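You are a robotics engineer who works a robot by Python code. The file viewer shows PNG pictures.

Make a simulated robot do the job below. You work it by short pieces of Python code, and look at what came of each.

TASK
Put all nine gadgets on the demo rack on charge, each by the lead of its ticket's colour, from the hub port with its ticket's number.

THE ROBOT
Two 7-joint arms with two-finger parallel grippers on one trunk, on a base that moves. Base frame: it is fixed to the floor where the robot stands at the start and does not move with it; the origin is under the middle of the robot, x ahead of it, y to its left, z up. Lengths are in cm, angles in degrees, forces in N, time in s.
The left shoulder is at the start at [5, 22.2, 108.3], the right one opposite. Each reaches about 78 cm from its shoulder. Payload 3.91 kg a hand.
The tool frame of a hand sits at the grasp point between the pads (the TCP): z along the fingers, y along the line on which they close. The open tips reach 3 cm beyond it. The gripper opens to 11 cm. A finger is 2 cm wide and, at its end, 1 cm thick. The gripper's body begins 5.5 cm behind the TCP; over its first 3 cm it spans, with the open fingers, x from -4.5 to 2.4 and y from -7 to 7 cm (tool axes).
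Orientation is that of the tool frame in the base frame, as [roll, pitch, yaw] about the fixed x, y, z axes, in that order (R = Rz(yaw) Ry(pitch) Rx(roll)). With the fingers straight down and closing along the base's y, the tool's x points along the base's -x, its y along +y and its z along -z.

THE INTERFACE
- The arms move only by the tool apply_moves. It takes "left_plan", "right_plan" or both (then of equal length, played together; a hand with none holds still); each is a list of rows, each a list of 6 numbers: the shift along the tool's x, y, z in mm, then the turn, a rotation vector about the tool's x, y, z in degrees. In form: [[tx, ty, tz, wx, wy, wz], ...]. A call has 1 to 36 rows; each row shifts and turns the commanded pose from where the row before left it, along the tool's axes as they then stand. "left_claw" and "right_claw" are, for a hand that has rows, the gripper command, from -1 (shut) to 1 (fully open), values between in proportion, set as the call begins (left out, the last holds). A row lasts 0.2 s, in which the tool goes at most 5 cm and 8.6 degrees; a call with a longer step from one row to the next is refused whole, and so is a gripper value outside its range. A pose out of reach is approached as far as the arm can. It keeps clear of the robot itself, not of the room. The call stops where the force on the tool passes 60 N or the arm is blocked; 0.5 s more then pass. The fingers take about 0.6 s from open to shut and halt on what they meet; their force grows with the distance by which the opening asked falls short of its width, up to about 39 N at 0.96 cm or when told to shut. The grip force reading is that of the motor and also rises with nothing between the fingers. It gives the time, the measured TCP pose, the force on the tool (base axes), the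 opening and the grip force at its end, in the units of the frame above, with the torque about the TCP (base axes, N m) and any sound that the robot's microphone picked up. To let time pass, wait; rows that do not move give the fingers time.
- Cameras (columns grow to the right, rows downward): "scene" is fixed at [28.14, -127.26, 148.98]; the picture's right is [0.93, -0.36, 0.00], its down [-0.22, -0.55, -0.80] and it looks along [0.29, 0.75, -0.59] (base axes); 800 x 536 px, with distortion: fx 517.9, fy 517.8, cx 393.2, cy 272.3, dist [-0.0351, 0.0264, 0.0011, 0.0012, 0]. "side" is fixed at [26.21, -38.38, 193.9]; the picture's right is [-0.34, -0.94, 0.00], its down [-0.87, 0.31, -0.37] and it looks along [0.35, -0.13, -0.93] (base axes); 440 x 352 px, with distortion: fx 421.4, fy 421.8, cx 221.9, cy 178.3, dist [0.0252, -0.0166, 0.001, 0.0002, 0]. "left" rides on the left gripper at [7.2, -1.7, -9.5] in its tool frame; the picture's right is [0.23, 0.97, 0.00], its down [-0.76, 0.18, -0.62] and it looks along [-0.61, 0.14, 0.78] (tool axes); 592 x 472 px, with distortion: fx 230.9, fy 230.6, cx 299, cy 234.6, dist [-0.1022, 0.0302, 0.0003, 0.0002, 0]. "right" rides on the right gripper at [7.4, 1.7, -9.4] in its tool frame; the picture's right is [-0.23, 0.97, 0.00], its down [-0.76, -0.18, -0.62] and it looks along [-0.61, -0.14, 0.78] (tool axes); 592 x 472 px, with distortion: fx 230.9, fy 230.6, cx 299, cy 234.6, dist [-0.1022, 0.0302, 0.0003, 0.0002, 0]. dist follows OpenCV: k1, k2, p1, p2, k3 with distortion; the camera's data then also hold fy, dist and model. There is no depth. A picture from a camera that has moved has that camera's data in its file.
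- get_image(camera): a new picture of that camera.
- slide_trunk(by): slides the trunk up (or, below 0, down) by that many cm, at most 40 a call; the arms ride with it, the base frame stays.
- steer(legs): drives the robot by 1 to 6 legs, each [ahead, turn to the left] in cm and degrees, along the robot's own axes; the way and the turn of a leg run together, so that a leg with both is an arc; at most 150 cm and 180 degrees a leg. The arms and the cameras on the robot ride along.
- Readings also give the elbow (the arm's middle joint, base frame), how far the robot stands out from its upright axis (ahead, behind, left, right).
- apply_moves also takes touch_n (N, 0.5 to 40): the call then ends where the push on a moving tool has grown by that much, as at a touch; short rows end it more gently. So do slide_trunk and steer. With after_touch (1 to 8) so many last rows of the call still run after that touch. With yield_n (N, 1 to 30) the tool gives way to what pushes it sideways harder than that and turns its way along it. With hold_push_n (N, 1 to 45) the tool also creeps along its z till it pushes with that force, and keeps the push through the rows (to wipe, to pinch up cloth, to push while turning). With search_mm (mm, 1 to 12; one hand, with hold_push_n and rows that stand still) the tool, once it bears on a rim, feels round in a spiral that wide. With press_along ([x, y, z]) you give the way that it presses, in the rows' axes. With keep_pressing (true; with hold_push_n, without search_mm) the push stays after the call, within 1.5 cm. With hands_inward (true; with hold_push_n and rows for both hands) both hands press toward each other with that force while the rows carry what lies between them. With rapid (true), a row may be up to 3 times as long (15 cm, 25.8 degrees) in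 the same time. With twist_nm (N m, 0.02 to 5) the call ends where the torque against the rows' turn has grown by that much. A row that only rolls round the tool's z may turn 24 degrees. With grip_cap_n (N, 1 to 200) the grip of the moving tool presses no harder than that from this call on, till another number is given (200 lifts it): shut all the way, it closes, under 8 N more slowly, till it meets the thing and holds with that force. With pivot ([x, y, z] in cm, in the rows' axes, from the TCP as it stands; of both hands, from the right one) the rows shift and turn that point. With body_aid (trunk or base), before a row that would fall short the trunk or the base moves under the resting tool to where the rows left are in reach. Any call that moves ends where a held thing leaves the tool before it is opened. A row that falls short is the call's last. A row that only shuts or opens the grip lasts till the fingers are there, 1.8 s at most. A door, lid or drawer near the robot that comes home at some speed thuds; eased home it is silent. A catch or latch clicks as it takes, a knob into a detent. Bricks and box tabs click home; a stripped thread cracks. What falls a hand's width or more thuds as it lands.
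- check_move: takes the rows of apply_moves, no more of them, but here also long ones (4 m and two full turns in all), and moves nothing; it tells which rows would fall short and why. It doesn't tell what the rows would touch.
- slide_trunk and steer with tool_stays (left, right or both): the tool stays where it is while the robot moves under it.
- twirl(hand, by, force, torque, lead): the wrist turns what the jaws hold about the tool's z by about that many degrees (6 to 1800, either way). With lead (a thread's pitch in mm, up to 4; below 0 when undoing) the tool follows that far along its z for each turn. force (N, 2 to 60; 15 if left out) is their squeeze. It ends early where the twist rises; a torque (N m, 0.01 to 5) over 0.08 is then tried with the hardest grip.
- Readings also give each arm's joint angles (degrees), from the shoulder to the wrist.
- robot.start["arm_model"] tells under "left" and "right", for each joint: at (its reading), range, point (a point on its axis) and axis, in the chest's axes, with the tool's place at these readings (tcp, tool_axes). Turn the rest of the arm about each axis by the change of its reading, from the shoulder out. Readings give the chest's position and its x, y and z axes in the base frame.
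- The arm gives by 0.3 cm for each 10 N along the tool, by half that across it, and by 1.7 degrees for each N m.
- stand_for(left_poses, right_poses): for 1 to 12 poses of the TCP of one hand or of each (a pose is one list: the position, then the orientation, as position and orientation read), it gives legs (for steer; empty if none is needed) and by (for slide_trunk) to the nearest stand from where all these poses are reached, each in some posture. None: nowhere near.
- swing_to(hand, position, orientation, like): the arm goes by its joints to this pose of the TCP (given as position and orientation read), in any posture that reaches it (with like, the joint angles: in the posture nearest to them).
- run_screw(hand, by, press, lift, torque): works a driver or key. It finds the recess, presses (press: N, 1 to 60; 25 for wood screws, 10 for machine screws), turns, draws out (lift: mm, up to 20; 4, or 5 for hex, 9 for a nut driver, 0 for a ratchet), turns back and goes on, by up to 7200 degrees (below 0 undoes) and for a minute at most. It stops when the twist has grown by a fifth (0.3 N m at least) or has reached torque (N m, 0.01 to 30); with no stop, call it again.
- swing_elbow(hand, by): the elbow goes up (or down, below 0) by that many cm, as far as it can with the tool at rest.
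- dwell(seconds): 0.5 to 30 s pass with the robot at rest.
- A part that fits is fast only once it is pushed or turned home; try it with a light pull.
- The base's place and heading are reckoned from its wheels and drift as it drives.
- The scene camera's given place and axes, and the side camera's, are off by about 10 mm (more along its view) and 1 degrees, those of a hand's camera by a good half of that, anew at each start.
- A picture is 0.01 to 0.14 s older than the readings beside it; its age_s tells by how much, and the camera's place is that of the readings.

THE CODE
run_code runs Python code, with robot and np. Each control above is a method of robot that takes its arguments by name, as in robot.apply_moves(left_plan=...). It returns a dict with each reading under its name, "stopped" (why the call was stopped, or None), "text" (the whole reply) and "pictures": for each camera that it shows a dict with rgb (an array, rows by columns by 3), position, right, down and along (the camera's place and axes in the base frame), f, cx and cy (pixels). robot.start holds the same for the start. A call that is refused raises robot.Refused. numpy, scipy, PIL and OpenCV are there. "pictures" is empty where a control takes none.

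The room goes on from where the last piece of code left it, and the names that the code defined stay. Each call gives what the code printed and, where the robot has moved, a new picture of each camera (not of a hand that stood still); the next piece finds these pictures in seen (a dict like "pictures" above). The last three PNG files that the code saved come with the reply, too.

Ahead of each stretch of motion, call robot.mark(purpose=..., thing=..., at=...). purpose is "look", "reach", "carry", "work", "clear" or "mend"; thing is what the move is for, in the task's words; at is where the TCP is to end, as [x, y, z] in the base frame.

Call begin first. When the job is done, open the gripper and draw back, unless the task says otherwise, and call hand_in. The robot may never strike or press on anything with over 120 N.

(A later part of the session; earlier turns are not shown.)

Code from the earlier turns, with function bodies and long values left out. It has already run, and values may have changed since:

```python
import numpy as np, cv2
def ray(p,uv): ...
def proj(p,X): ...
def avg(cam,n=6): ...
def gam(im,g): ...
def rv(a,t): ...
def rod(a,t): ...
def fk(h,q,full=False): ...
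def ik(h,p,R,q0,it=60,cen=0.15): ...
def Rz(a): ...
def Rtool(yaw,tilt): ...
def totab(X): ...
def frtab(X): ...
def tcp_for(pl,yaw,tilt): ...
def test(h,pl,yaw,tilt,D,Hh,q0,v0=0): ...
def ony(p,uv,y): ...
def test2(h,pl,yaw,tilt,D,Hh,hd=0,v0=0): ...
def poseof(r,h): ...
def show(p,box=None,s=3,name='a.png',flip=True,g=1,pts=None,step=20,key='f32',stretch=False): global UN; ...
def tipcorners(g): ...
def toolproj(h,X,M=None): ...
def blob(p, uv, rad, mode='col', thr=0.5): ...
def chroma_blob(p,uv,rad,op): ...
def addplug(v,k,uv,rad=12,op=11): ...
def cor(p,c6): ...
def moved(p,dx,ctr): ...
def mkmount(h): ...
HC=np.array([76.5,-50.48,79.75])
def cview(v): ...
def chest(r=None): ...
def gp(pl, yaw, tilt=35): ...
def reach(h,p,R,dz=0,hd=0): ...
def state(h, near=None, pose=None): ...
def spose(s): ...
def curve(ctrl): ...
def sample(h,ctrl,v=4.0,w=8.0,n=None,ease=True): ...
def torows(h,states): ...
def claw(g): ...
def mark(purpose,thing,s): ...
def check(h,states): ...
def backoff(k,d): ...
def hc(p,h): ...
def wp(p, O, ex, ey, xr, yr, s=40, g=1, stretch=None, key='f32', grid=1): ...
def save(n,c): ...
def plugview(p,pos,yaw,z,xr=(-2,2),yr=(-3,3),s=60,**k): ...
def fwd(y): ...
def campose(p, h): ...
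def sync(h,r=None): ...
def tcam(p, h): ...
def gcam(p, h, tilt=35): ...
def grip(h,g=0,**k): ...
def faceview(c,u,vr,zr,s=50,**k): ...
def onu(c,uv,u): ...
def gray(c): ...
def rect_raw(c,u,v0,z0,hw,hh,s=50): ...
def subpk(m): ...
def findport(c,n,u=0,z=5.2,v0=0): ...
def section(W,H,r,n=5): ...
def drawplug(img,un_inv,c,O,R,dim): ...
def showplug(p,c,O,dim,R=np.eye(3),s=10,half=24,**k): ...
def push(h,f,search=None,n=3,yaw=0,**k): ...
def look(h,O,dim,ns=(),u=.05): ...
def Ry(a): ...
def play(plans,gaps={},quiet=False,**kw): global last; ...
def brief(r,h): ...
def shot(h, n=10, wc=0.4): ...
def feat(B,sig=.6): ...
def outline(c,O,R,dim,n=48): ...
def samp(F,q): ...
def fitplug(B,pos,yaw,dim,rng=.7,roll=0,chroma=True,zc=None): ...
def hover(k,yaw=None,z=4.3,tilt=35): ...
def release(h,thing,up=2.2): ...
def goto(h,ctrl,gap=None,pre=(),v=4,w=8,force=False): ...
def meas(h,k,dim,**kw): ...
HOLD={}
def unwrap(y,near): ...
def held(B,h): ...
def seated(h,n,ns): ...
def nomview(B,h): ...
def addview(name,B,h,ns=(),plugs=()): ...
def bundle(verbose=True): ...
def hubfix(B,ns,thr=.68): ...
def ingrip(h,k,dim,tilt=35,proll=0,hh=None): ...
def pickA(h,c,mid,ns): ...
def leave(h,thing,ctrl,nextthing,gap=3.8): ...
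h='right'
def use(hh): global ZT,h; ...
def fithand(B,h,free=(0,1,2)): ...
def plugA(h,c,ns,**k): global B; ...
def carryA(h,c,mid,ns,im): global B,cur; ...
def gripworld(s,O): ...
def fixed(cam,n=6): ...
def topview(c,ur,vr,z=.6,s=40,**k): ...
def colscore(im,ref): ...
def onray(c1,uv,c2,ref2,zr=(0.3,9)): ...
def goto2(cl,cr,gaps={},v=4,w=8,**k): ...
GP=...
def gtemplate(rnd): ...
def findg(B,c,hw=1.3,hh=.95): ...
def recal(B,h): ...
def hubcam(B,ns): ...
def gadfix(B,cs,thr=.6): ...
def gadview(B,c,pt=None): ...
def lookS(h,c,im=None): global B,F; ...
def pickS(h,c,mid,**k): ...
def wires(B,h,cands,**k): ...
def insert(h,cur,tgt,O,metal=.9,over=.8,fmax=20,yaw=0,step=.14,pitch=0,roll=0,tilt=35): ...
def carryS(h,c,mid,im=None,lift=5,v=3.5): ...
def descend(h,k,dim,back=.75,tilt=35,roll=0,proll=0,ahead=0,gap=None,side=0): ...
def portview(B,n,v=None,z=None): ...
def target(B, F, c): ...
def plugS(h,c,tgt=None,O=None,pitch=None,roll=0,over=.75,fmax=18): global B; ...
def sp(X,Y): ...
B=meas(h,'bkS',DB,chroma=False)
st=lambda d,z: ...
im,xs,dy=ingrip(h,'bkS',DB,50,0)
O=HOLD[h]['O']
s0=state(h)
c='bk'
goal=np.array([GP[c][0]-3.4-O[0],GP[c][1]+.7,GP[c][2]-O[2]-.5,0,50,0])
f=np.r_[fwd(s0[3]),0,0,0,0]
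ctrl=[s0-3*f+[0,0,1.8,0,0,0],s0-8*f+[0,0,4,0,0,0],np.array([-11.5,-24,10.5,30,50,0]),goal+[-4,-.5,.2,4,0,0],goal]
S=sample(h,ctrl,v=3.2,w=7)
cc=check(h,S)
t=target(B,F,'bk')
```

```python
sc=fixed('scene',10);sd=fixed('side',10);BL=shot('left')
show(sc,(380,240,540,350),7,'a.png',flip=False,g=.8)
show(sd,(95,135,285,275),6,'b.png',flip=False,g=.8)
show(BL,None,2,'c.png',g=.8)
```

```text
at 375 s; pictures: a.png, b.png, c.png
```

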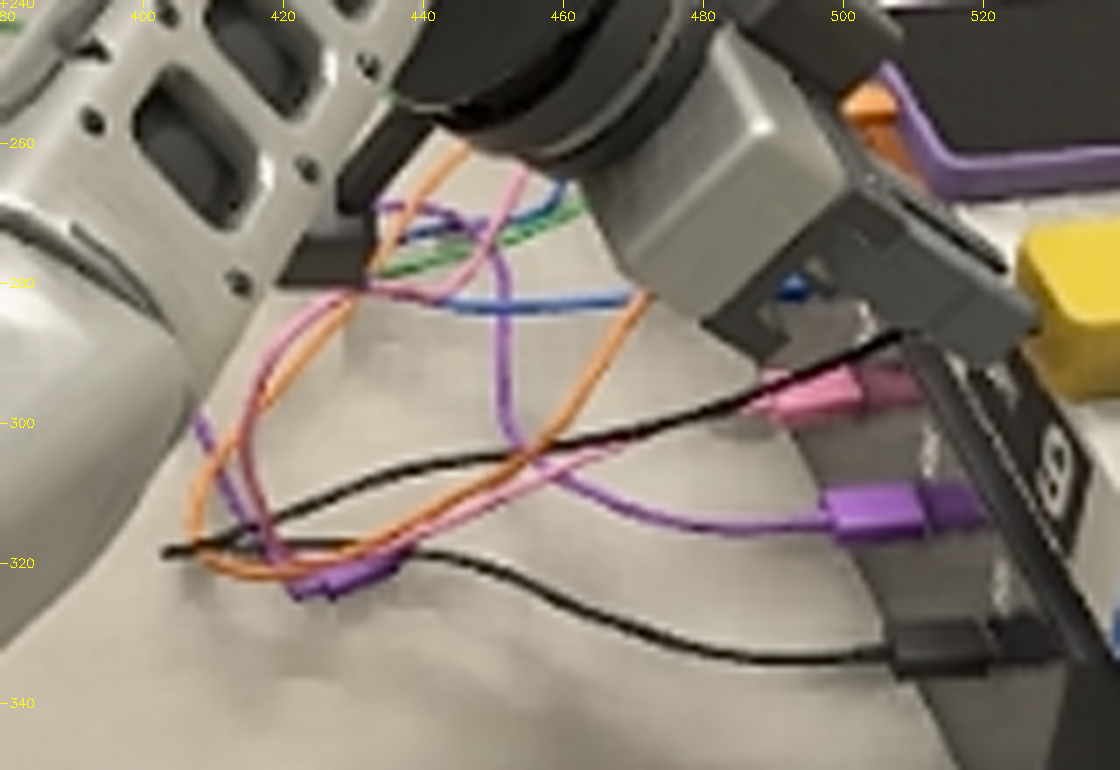

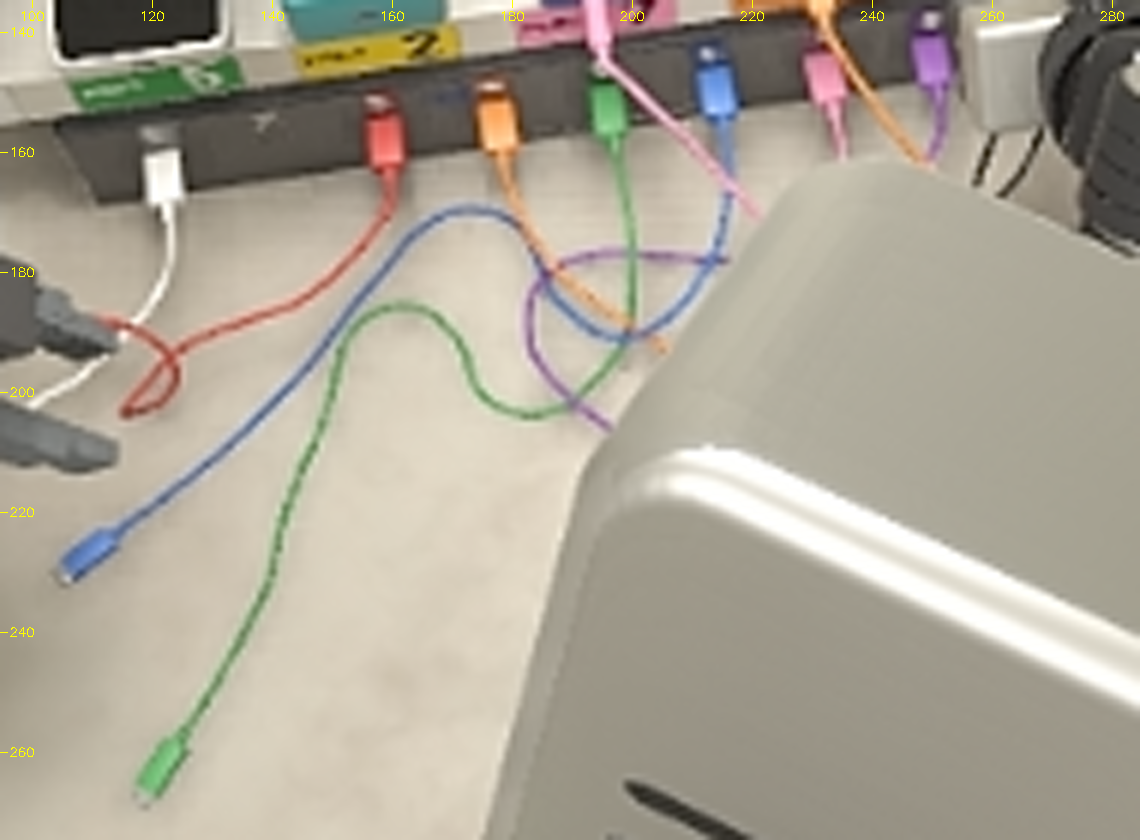

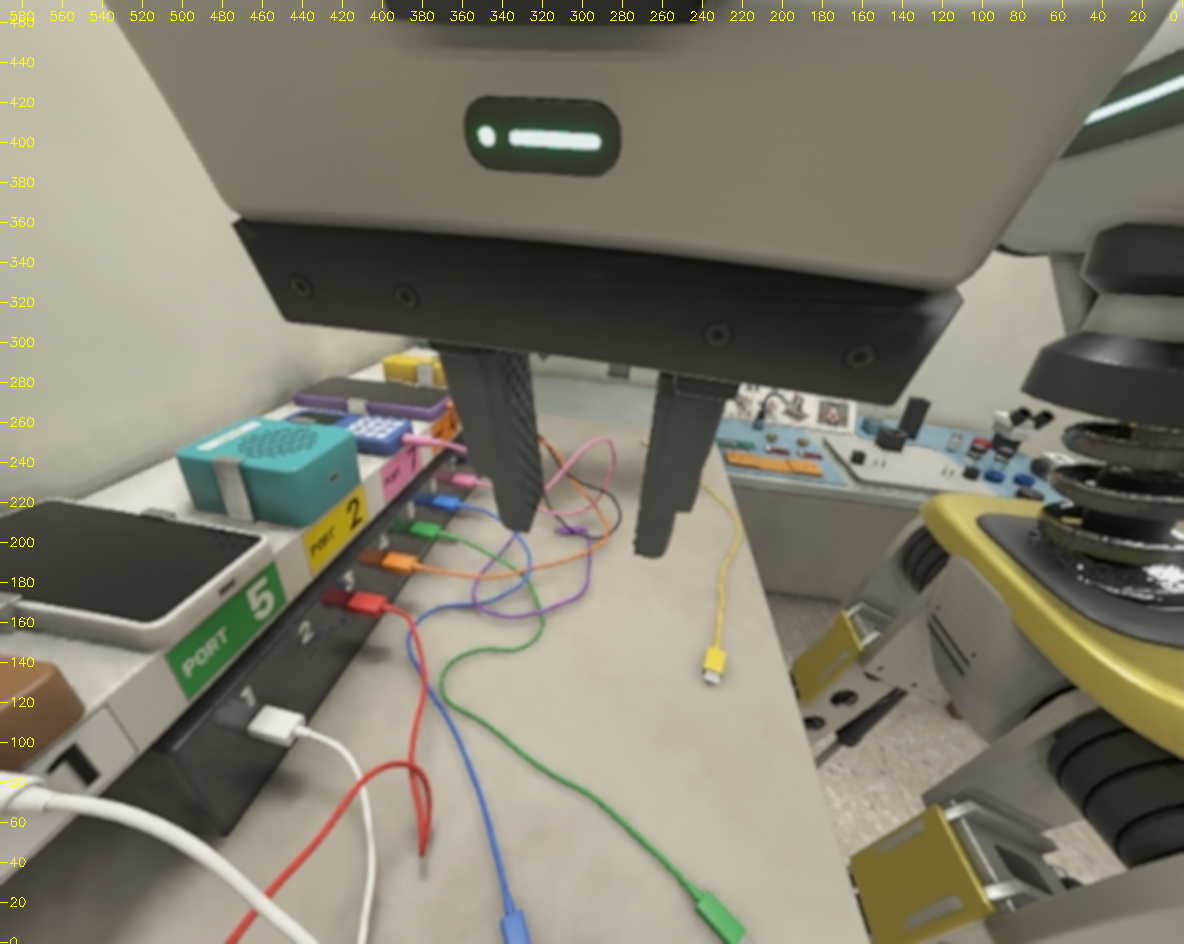

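```python
BR=shot('right',10)
print(totab(BR['position']),totab(BL['position']))
def dense(A,n=40):
    A=np.array(A,float);t=np.linspace(0,1,n)[:,None];return np.vstack([a+(b-a)*t for a,b in zip(A,A[1:])])
def tri_curve(c1,P1,c2,P2,zr=(.3,16)):
    C=dense(P2);out=[]
    for q in P1:
        o,d=ray(c1,q);zs=np.arange(*zr,.05)+HC[2];X=o+np.outer((zs-o[2])/d[2],d);uv=proj(c2,X)
        e=np.linalg.norm(uv[:,None]-C[None],axis=2).min(1);i=e.argmin();out.append(np.r_[totab(X[i]),e[i]])
    return np.array(out)
sp=lambda X,Y:np.array([380+(X+.5)/7-.5,240+(Y+.5)/7-.5])
bkS=[sp(*q) for q in [(900,335),(800,375),(700,410),(600,437),(500,456),(400,472),(300,508),(220,540),(165,552)]]
print(np.round(tri_curve(sc,bkS,BR,[(285,165),(290,120),(297,70),(308,0)]),1))
show(BR,(150,0,592,200),3,'a.png',flip=False,g=.8)
show(BL,(260,140,400,270),8,'b.png',g=.8)
```

```text
[-14.02 -17.85  18.54] [-19.01  34.45  31.11]
[[   -3.4   -19.5    14.6     0.3]
 [   -5.3   -18.4    12.8     0.6]
 [   -7.3   -17.2    11.      0.4]
 [  -10.5   -18.9    12.    162.1]
 [  -12.4   -16.9     9.8 16719.4]
 [  -17.    -23.8    16.   3536.8]
 [  -19.1   -23.2    14.6   443.9]
 [  -21.1   -23.7    14.5   331.3]
 [  -22.4   -23.9    14.4   291.5]]
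at 375 s; pictures: a.png, b.png
```

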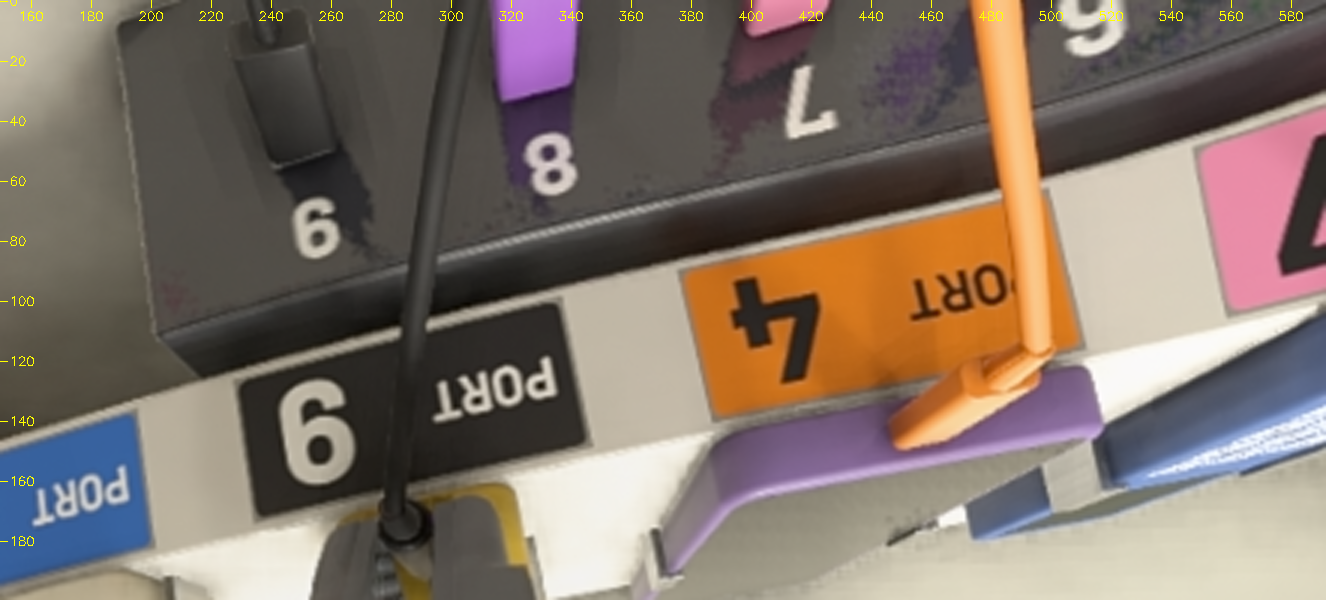

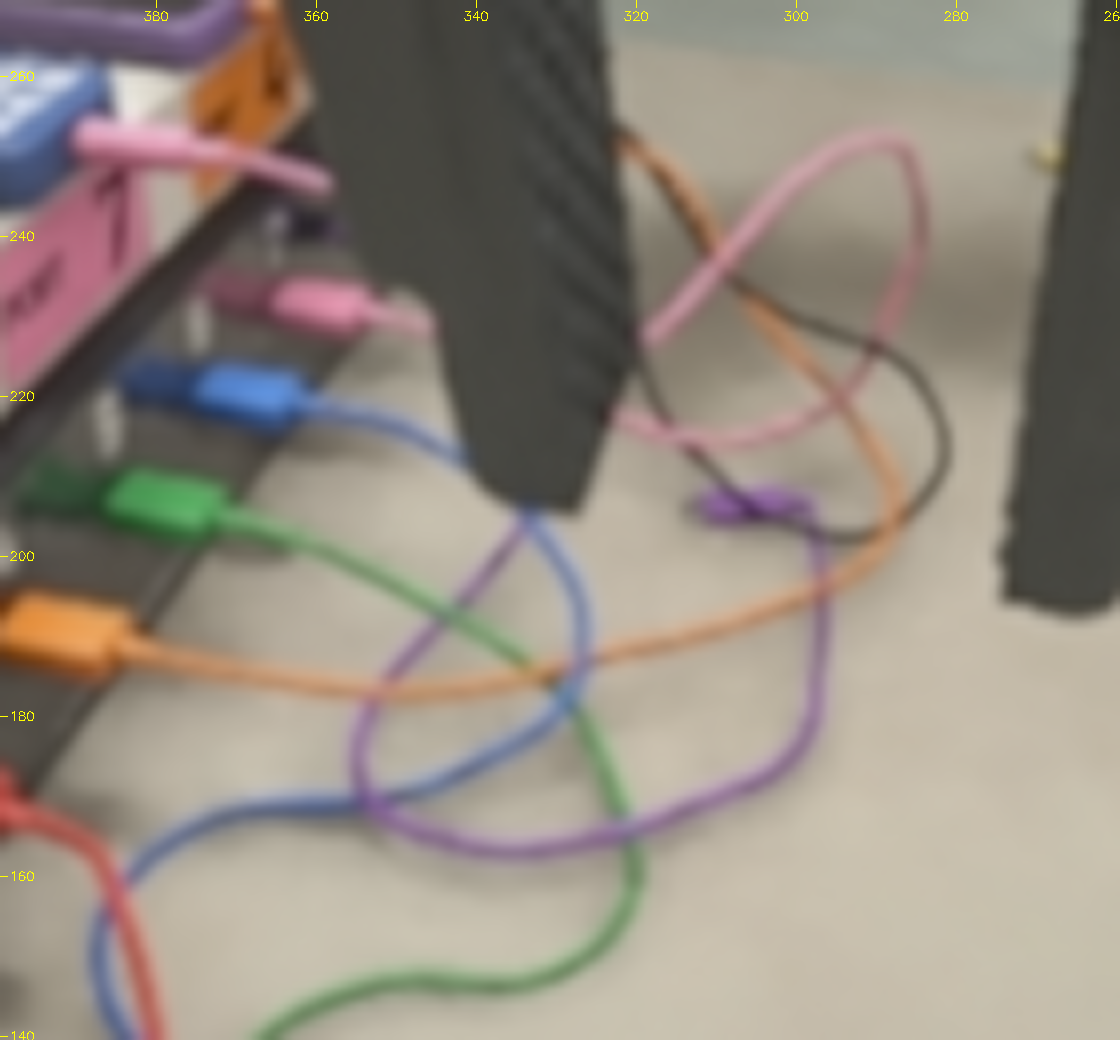

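```python
s0=state(h);A=lambda *a:np.array(a,float)
ctrl=[s0+[-1.8,0,2.8,0,0,0],A(-8,-16,18,0,50,0),A(-12,-13.2,13.5,0,50,0),A(-6.5,-13.2,8.6,0,50,0),A(-4.8,-15.4,6.7,0,50,0)]
S=sample(h,ctrl,v=2.5);print(np.round(S,1))
mark('mend','purple lead, hub plug (to draw the lead out of the tangle)',ctrl[-1])
r=goto(h,ctrl,gap=2.7,pre=[s0],v=2.5)
B=shot(h,12);print(B['s']);show(B,(170,60,430,290),4,'a.png',g=.8)
```

```text
[[ -2.4 -19.8  15.2   0.   50.    0. ]
 [ -3.6 -19.4  16.4   0.   50.    0. ]
 [ -5.5 -18.2  17.3   0.   50.    0. ]
 [ -7.4 -16.6  17.1   0.   50.    0. ]
 [ -9.2 -15.2  16.2   0.   50.    0. ]
 [-10.1 -14.   14.2   0.   50.    0. ]
 [ -9.4 -13.5  12.    0.   50.    0. ]
 [ -7.9 -13.5  10.    0.   50.    0. ]
 [ -6.3 -14.1   8.2   0.   50.    0. ]
 [ -5.2 -14.9   7.1   0.   50.    0. ]
 [ -4.8 -15.4   6.7   0.   50.    0. ]]
right t 378.4 | at [ -4.71 -15.51   6.79  -0.25  49.9   -0.13] F [-0.3 -0.4  1. ] gap 2.66 0.2 q [51, 48, -83, 115, 6, -67, 82] zc 120.62
[ -4.8  -15.43   6.73  -0.22  49.89  -0.16]
at 378 s; pictures: scene, right, side, a.png
```

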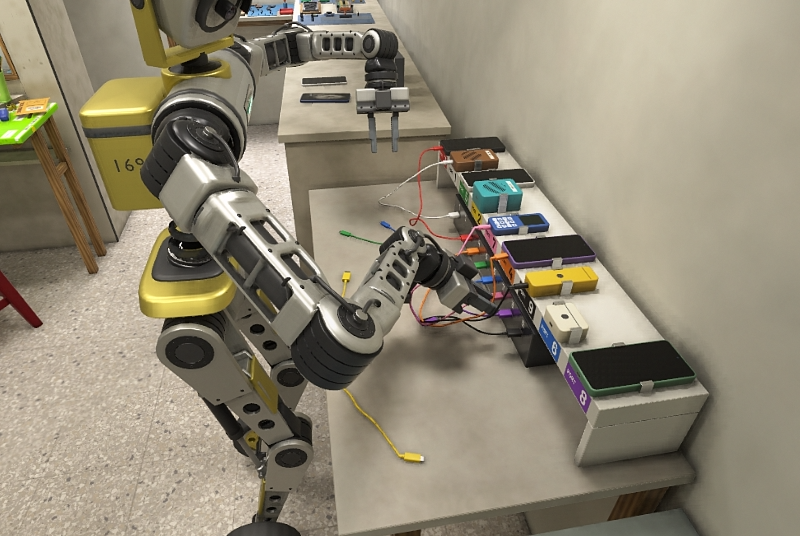

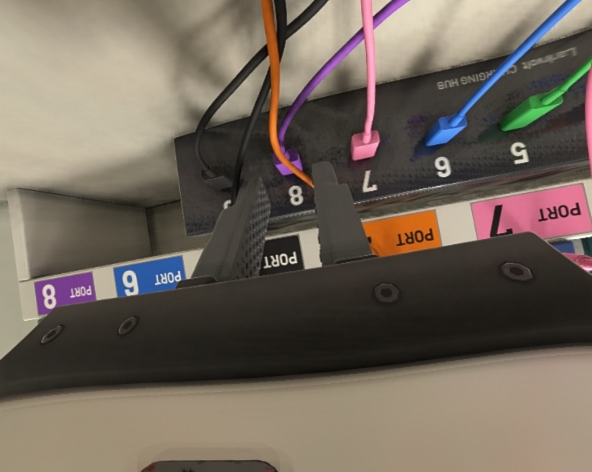

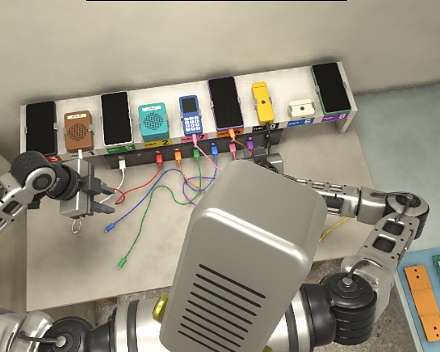

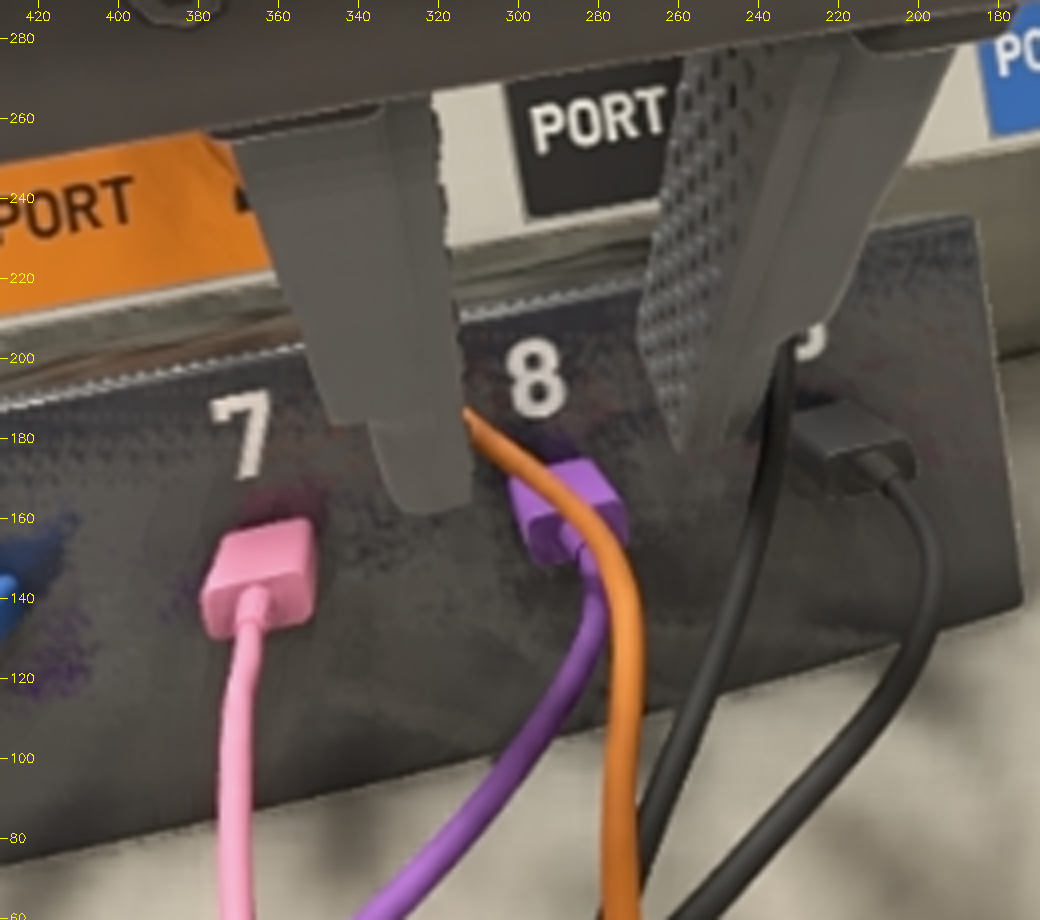

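```python
sc=fixed('scene',10);sd=fixed('side',10);BL=shot('left')
show(sc,(380,240,540,350),7,'a.png',flip=False,g=.8)
show(sd,(175,120,295,200),9,'b.png',flip=False,g=.8)
show(BL,(260,140,400,290),7,'c.png',g=.8)
```

```text
at 378 s; pictures: a.png, b.png, c.png
```

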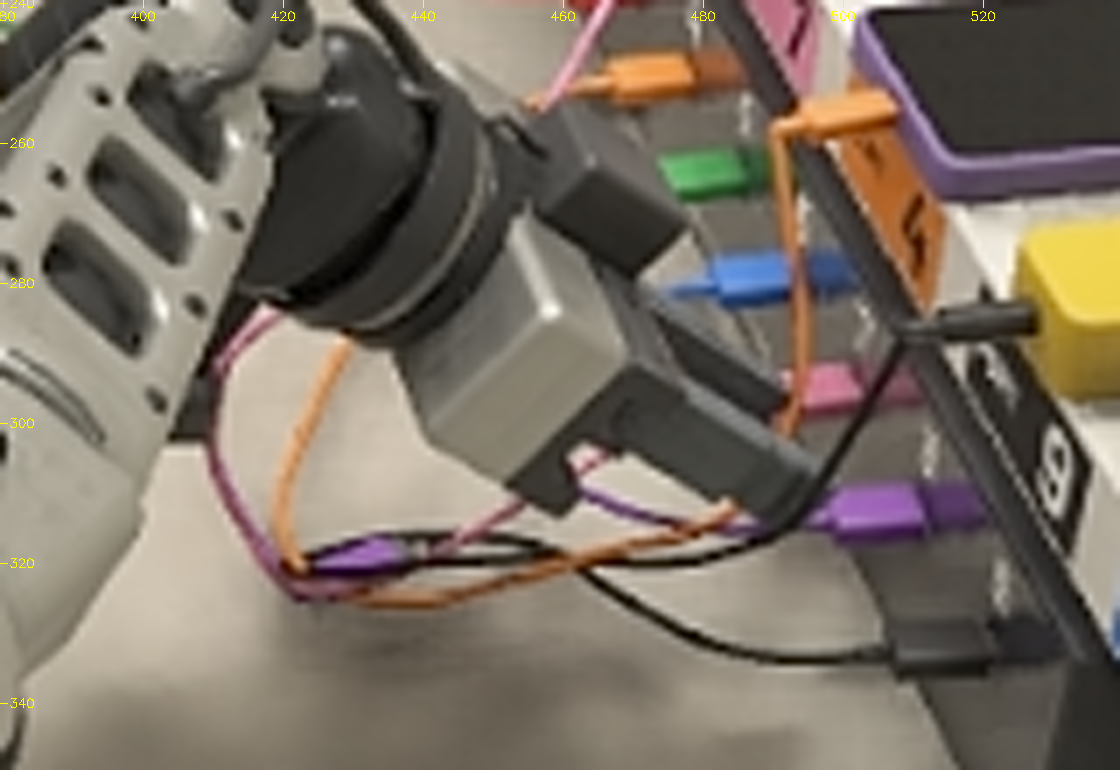

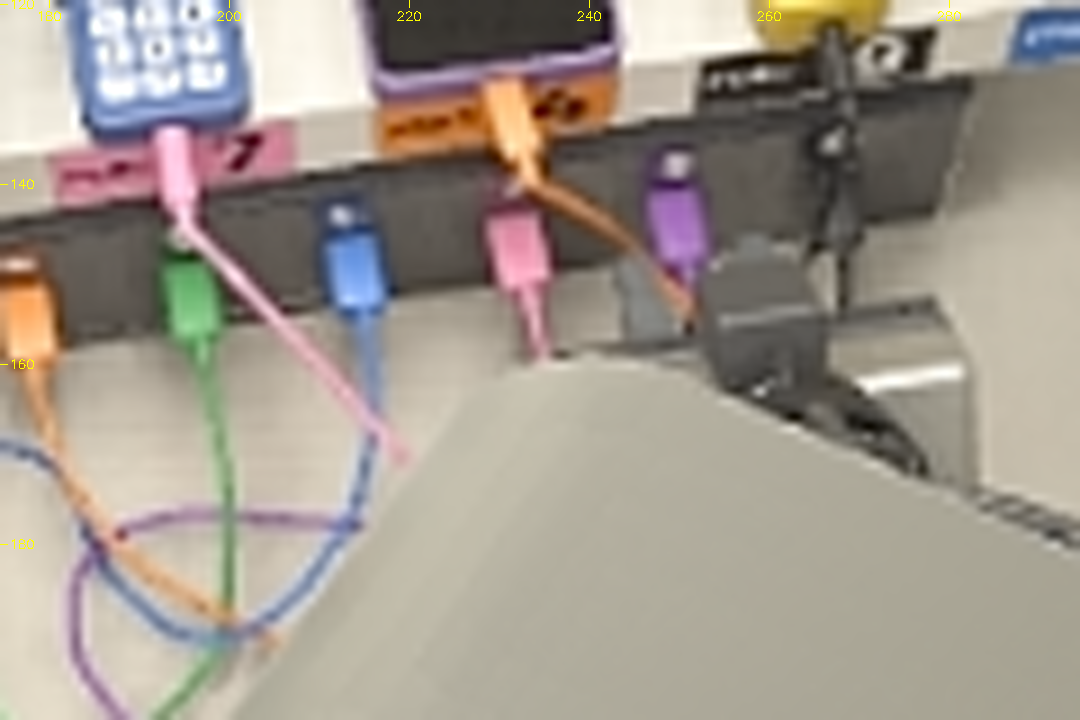

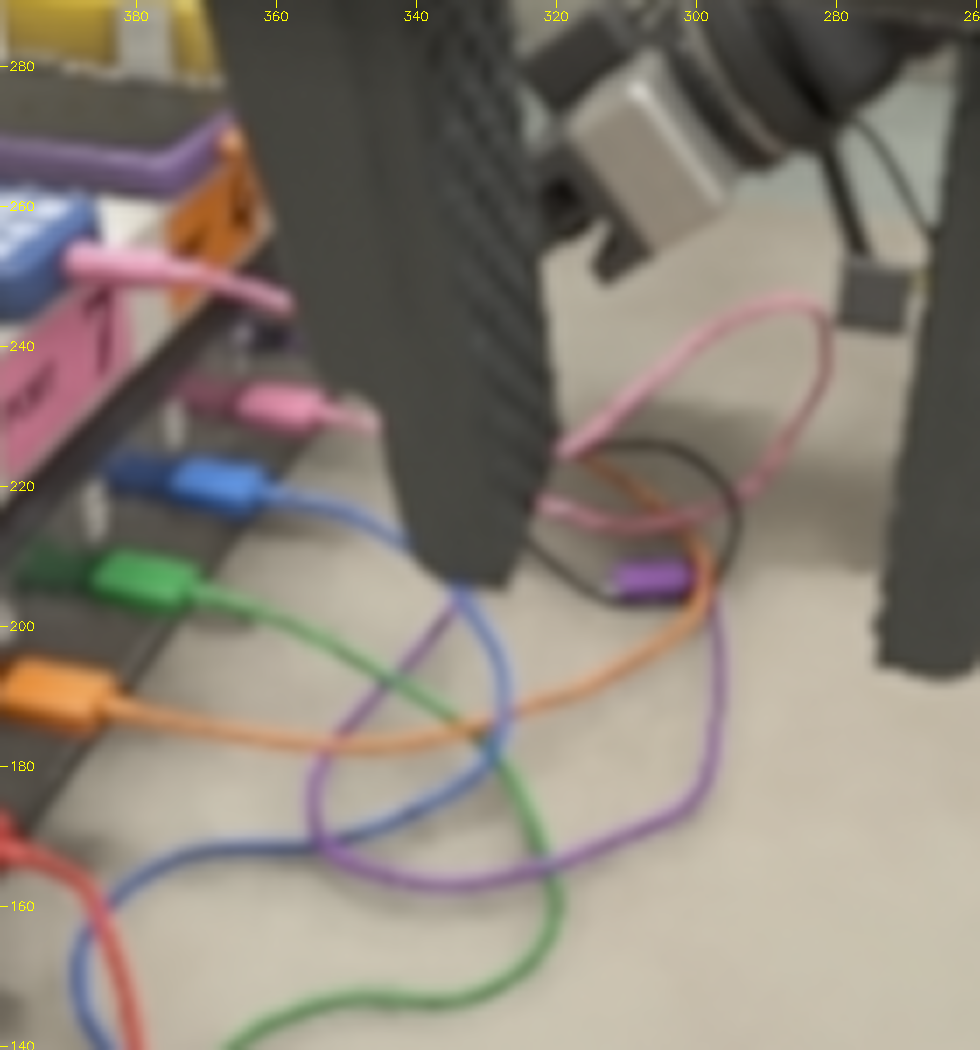

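```python
orS=[sp(*q) for q in [(650,295),(625,338),(600,380),(550,440),(450,500)]]
print(np.round(tri_curve(sc,orS,BR,[(498,117),(492,70),(480,0)]),1))
mark('mend','purple lead, hub plug (free the finger from the orange cable)',A(-9,-15.3,11.6,0,50,0))
r=goto(h,[A(-7.5,-15.4,8.6,0,50,0),A(-9,-15.3,11.6,0,50,0)],v=1.6)
B=shot(h,12);print(B['s']);show(B,(130,0,470,290),3,'a.png',g=.8)
sc=fixed('scene',10);show(sc,(380,240,540,350),7,'b.png',flip=False,g=.8)
```

```text
[[    -7.5    -13.3     11.6     45.5]
 [    -8.6    -14.8     11.5    103.9]
 [    -9.7    -16.3     11.5    188.7]
 [   -11.9    -19.2     12.3    757.4]
 [   -16.1    -24.9     16.  273628. ]]
right t 380.1 | at [ -8.97 -15.21  11.5   -0.25  49.8   -0.13] F [-0.3  0.1 -0.3] gap 2.65 0.1 q [53, 53, -82, 129, 10, -76, 83] zc 120.47
[ -9.   -15.24  11.53  -0.23  49.81  -0.14]
at 380 s; pictures: scene, right, side, a.png, b.png
```

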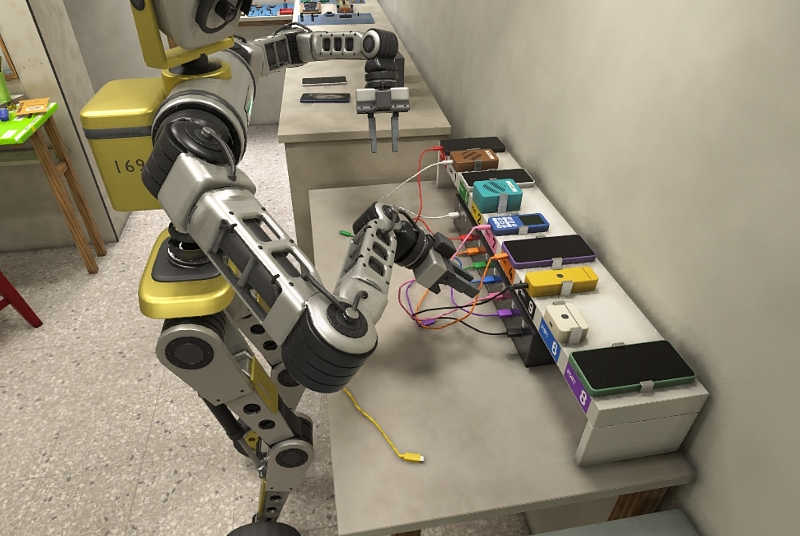

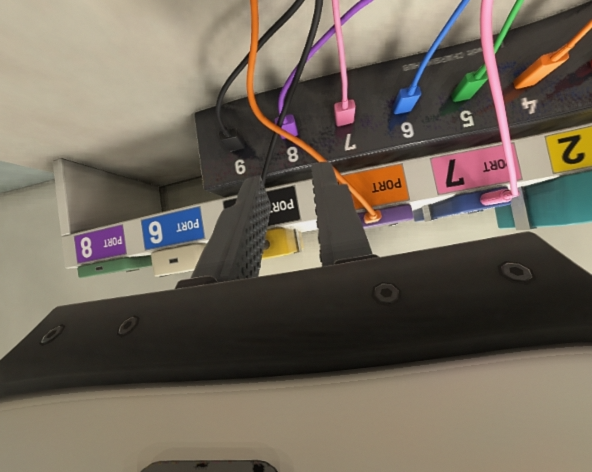

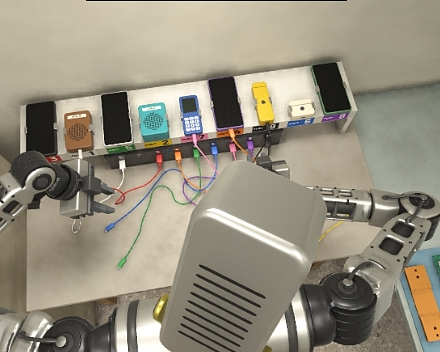

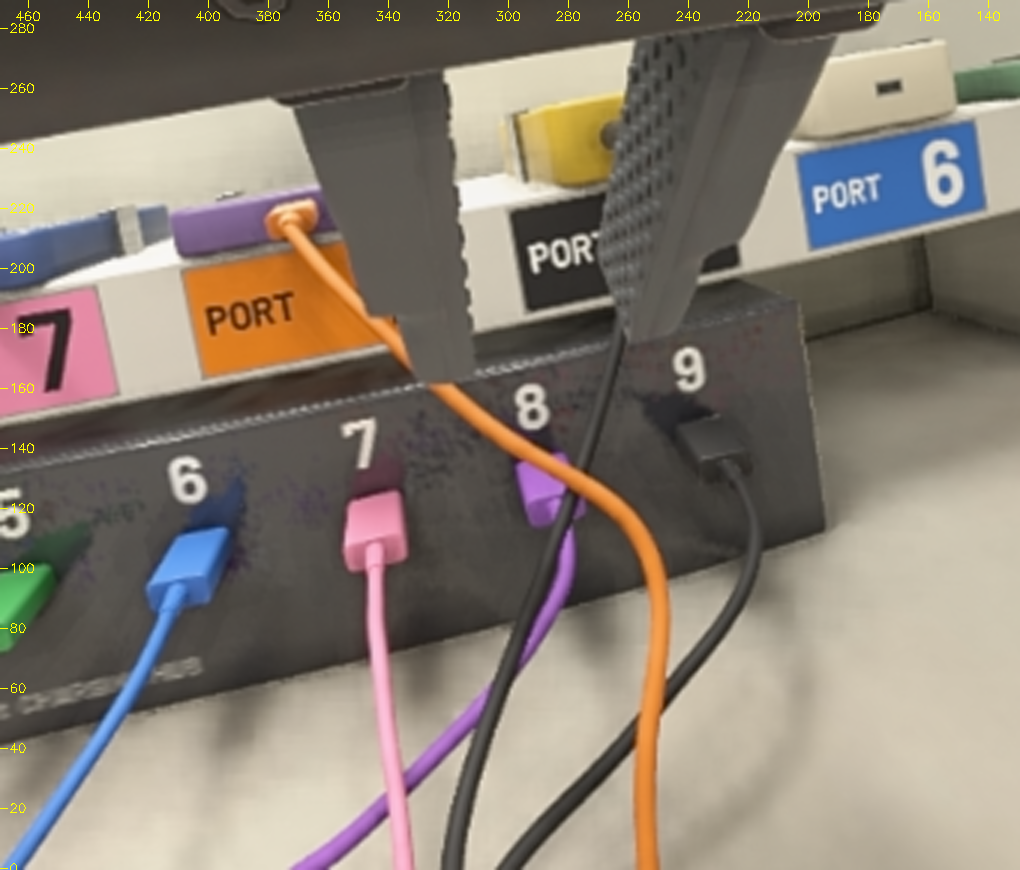

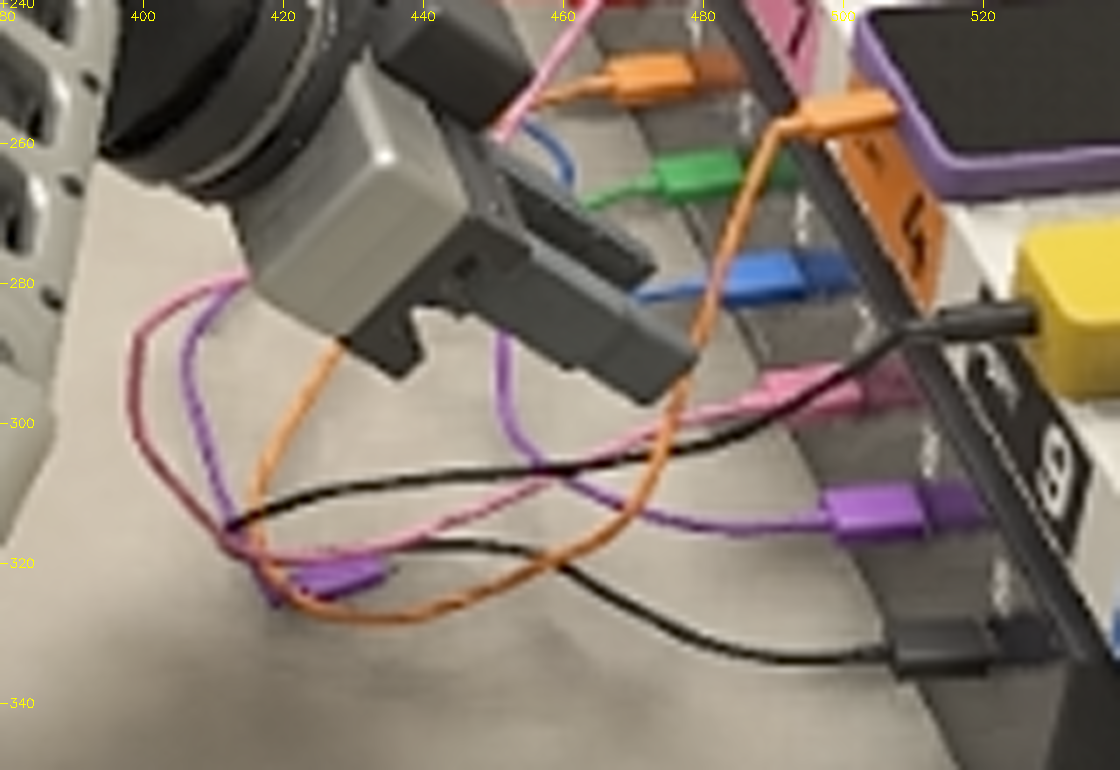

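```python
hp=lambda X,Y:np.array([470-(X+.5)/3-.5,290-(Y+.5)/3-.5])
bkH=[hp(*q) for q in [(625,300),(620,330),(600,410),(565,520),(520,650),(480,750),(452,860)]]
orH=[hp(*q) for q in [(290,232),(350,300),(430,385),(520,445),(620,510),(655,580),(657,680),(645,860)]]
bkS=[sp(*q) for q in [(900,335),(800,395),(720,440),(660,455),(600,462),(520,470),(450,477)]]
orS=[sp(*q) for q in [(778,130),(735,220),(705,320),(675,410),(645,490),(600,540),(520,575),(400,620)]]
print(np.round(tri_curve(sc,bkS,B,bkH),1));print(np.round(tri_curve(sc,orS,B,orH),1))
```

```text
[[ -2.2 -17.1  12.6  29.7]
 [ -4.9 -17.7  11.5   4.3]
 [ -6.4 -16.4   9.2   0.3]
 [ -7.5 -15.2   7.8   0.4]
 [ -8.7 -14.1   6.8   0.4]
 [-10.3 -12.6   5.5   0.1]
 [-12.2 -12.4   5.3  13.3]]
[[ -3.3 -10.2  14.2   0.4]
 [ -4.7 -11.5  12.4   0.1]
 [ -5.8 -13.1  10.4   0.5]
 [ -7.  -14.9   9.    0.4]
 [ -8.2 -16.3   7.6   0.5]
 [ -9.2 -16.2   6.    0.6]
 [-10.9 -15.1   4.    0.5]
 [-14.6 -16.6   4.3 111.4]]
at 380 s; pictures: none, as the robot has not moved
```

```python
ctrl=[A(-10.5,-22,12.6,0,50,0),A(-7,-26,9.5,0,50,0),A(-3.7,-23,6.7,0,50,0),A(-4.0,-15.55,6.55,0,50,0)]
print(np.round(sample(h,ctrl,v=2),1))
mark('mend','purple lead, hub plug (to draw the lead out of the tangle)',ctrl[-1])
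r=goto(h,ctrl,v=2)
B=shot(h,12);print(B['s']);show(B,(170,60,430,290),4,'a.png',g=.8)
sc=fixed('scene',10);show(sc,(380,240,540,350),7,'b.png',flip=False,g=.8)
```

```text
[[ -9.1 -15.9  11.7   0.   50.    0. ]
 [ -9.4 -17.2  11.8   0.   50.    0. ]
 [ -9.6 -19.2  11.9   0.   50.    0. ]
 [ -9.5 -21.2  11.8   0.   50.    0. ]
 [ -8.9 -23.   11.2   0.   50.    0. ]
 [ -7.7 -24.1  10.1   0.   50.    0. ]
 [ -6.2 -24.2   8.8   0.   50.    0. ]
 [ -5.  -23.2   7.8   0.   50.    0. ]
 [ -4.3 -21.4   7.1   0.   50.    0. ]
 [ -4.1 -19.5   6.8   0.   50.    0. ]
 [ -4.  -17.5   6.6   0.   50.    0. ]
 [ -4.  -16.1   6.6   0.   50.    0. ]
 [ -4.  -15.6   6.6   0.   50.    0. ]]
right t 383.1 | at [ -3.92 -15.64   6.57  -0.35  49.9   -0.13] F [-0.6 -0.1 -0.2] gap 2.65 0.1 q [51, 48, -83, 113, 7, -66, 82] zc 120.45
[ -4.   -15.62   6.57  -0.32  49.92  -0.12]
at 383 s; pictures: scene, right, side, a.png, b.png
```

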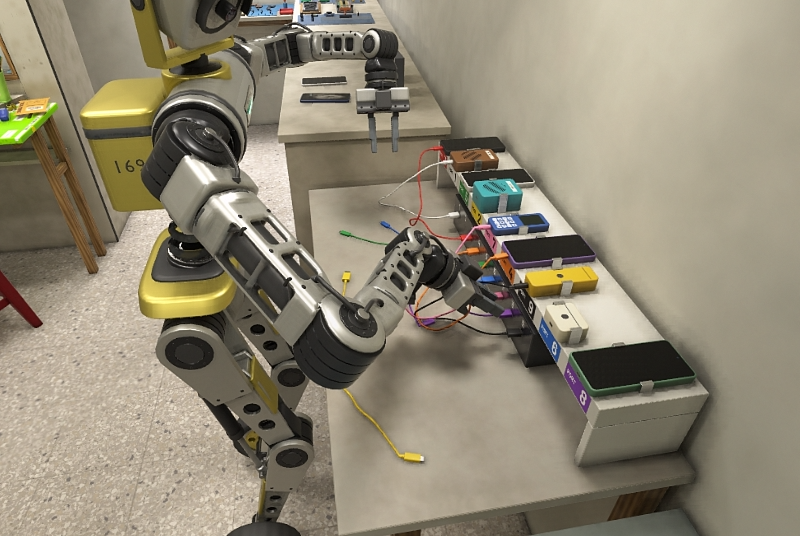

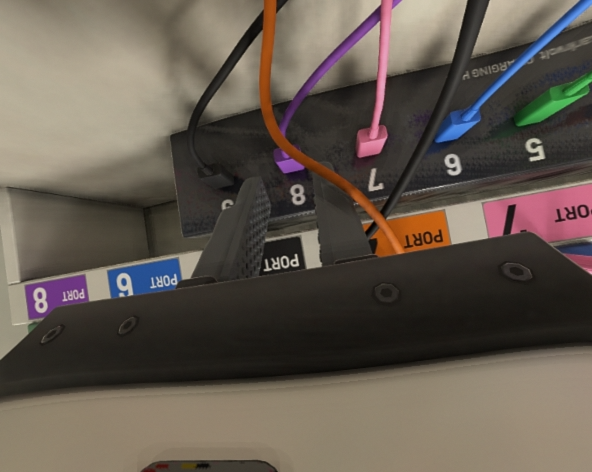

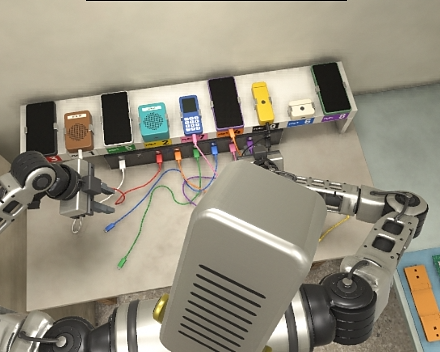

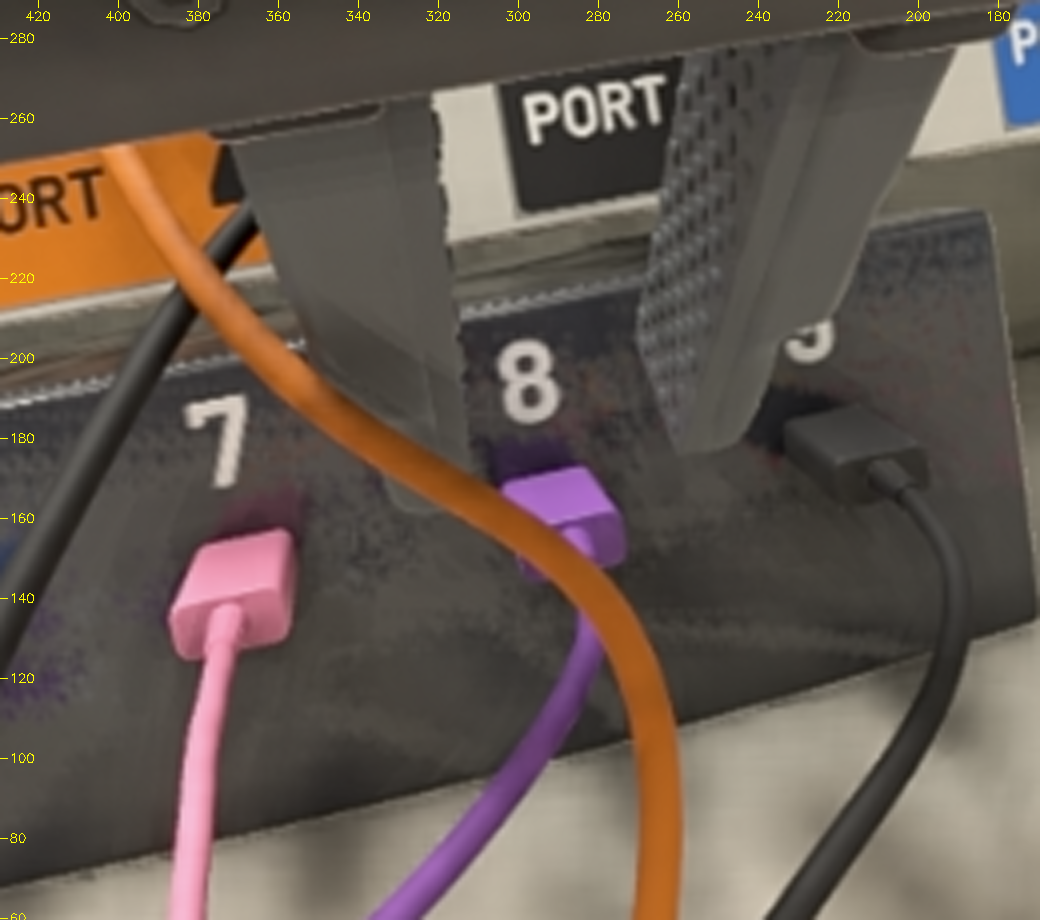

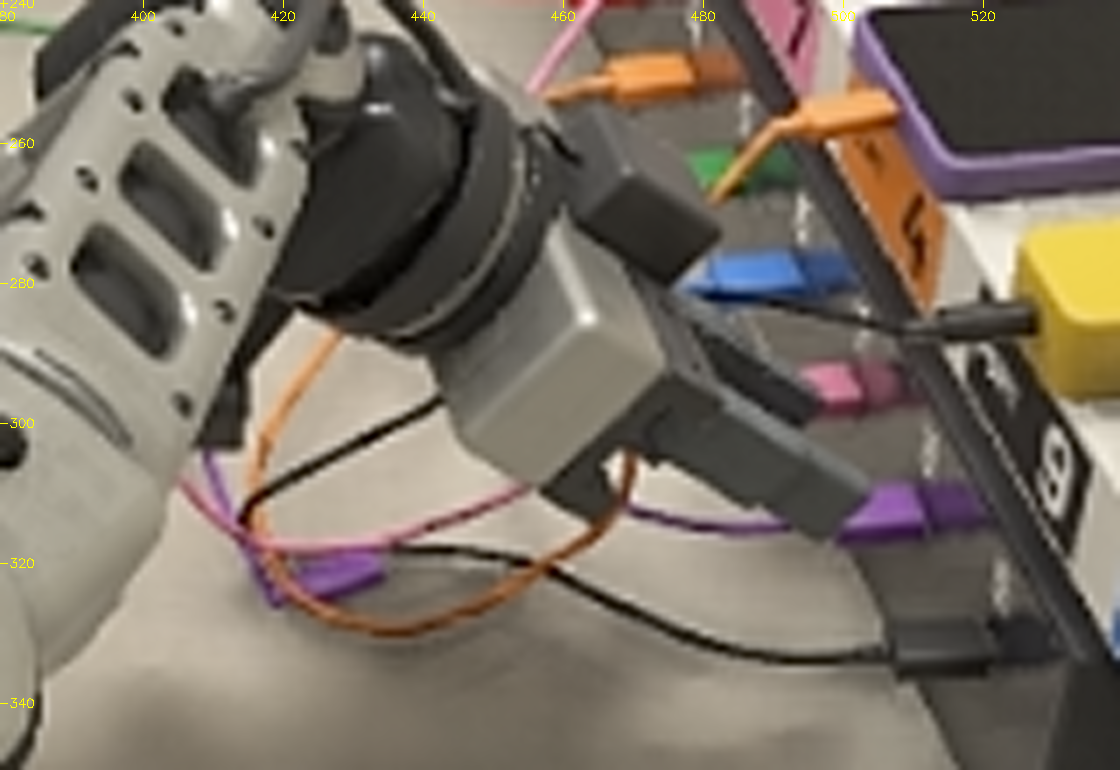

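```python
save('a.png',np.hstack([faceview(B,-2.65,(-17.6,-13.6),(3.6,7.2),130,g=.8,grid=.5),faceview(B,-.25,(-17.6,-13.6),(3.6,7.2),130,g=.8,grid=.5)]))
save('b.png',np.hstack([faceview(B,-2.65,(-12.4,-8.4),(3.6,7.2),130,g=.8,grid=.5),faceview(B,-.25,(-12.4,-8.4),(3.6,7.2),130,g=.8,grid=.5)]))
```

```text
at 383 s; pictures: a.png, b.png
```

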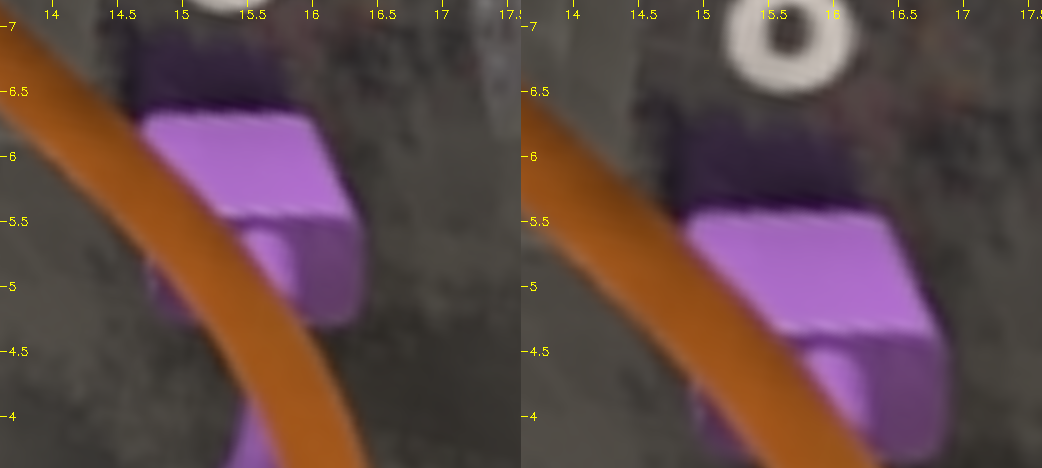

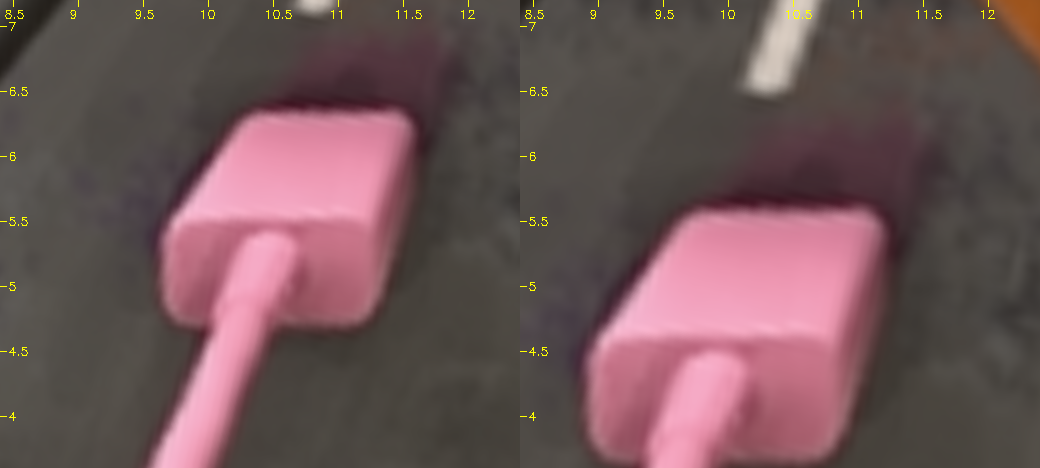

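```python
s0=state(h);gp=A(-2.25,-15.53,4.3,0,50,0)
r=play({h:np.array([s0+(gp-s0)*f for f in(.25,.55,.8,.95,1)])},touch_n=4)
if 'a touch' not in r['text']:
    r=grip(h)
    Bseat=shot(h,12);print(Bseat['s']);SEAT=state(h).copy();show(Bseat,(230,130,350,230),8,'a.png',g=.8)
    if 1.35<r[h+'_finger_gap']<1.6:
        mark('mend','purple lead, hub plug out of port 8',SEAT+[-2.2,0,0,0,0,0])
        r=play({h:np.array([SEAT+[-x,0,0,0,0,0] for x in(.15,.35,.6,.9,1.3,1.8,2.2)])},touch_n=30)
        B=shot(h,12);print(B['s']);show(B,(230,130,350,230),8,'b.png',g=.8)
```

```text
right t 384.7 | at [ -2.32 -15.7    4.4   -0.25  49.8   -0.13] F [-0.1  0.2  0.6] gap 2.65 0.1 q [50, 45, -83, 106, 6, -61, 82] zc 120.45
right t 385.2 | at [ -2.3  -15.72   4.41  -0.31  50.4   -0.25] F [-0.1 -0.2  0.5] gap 1.47 39.5 q [50, 45, -83, 107, 5, -61, 82] zc 120.45
[ -2.29 -15.63   4.35  -0.29  50.37  -0.19]
right t 387.1 | at [ -4.4  -15.56   4.28  -0.33  50.4   -0.19] F [ 0.5 -0.3  0.2] gap 1.47 39.0 q [49, 47, -85, 111, 3, -64, 85] zc 120.57
   > heard: pop
[ -4.44 -15.53   4.25  -0.29  50.37  -0.19]
at 387 s; pictures: scene, right, side, a.png, b.png
```

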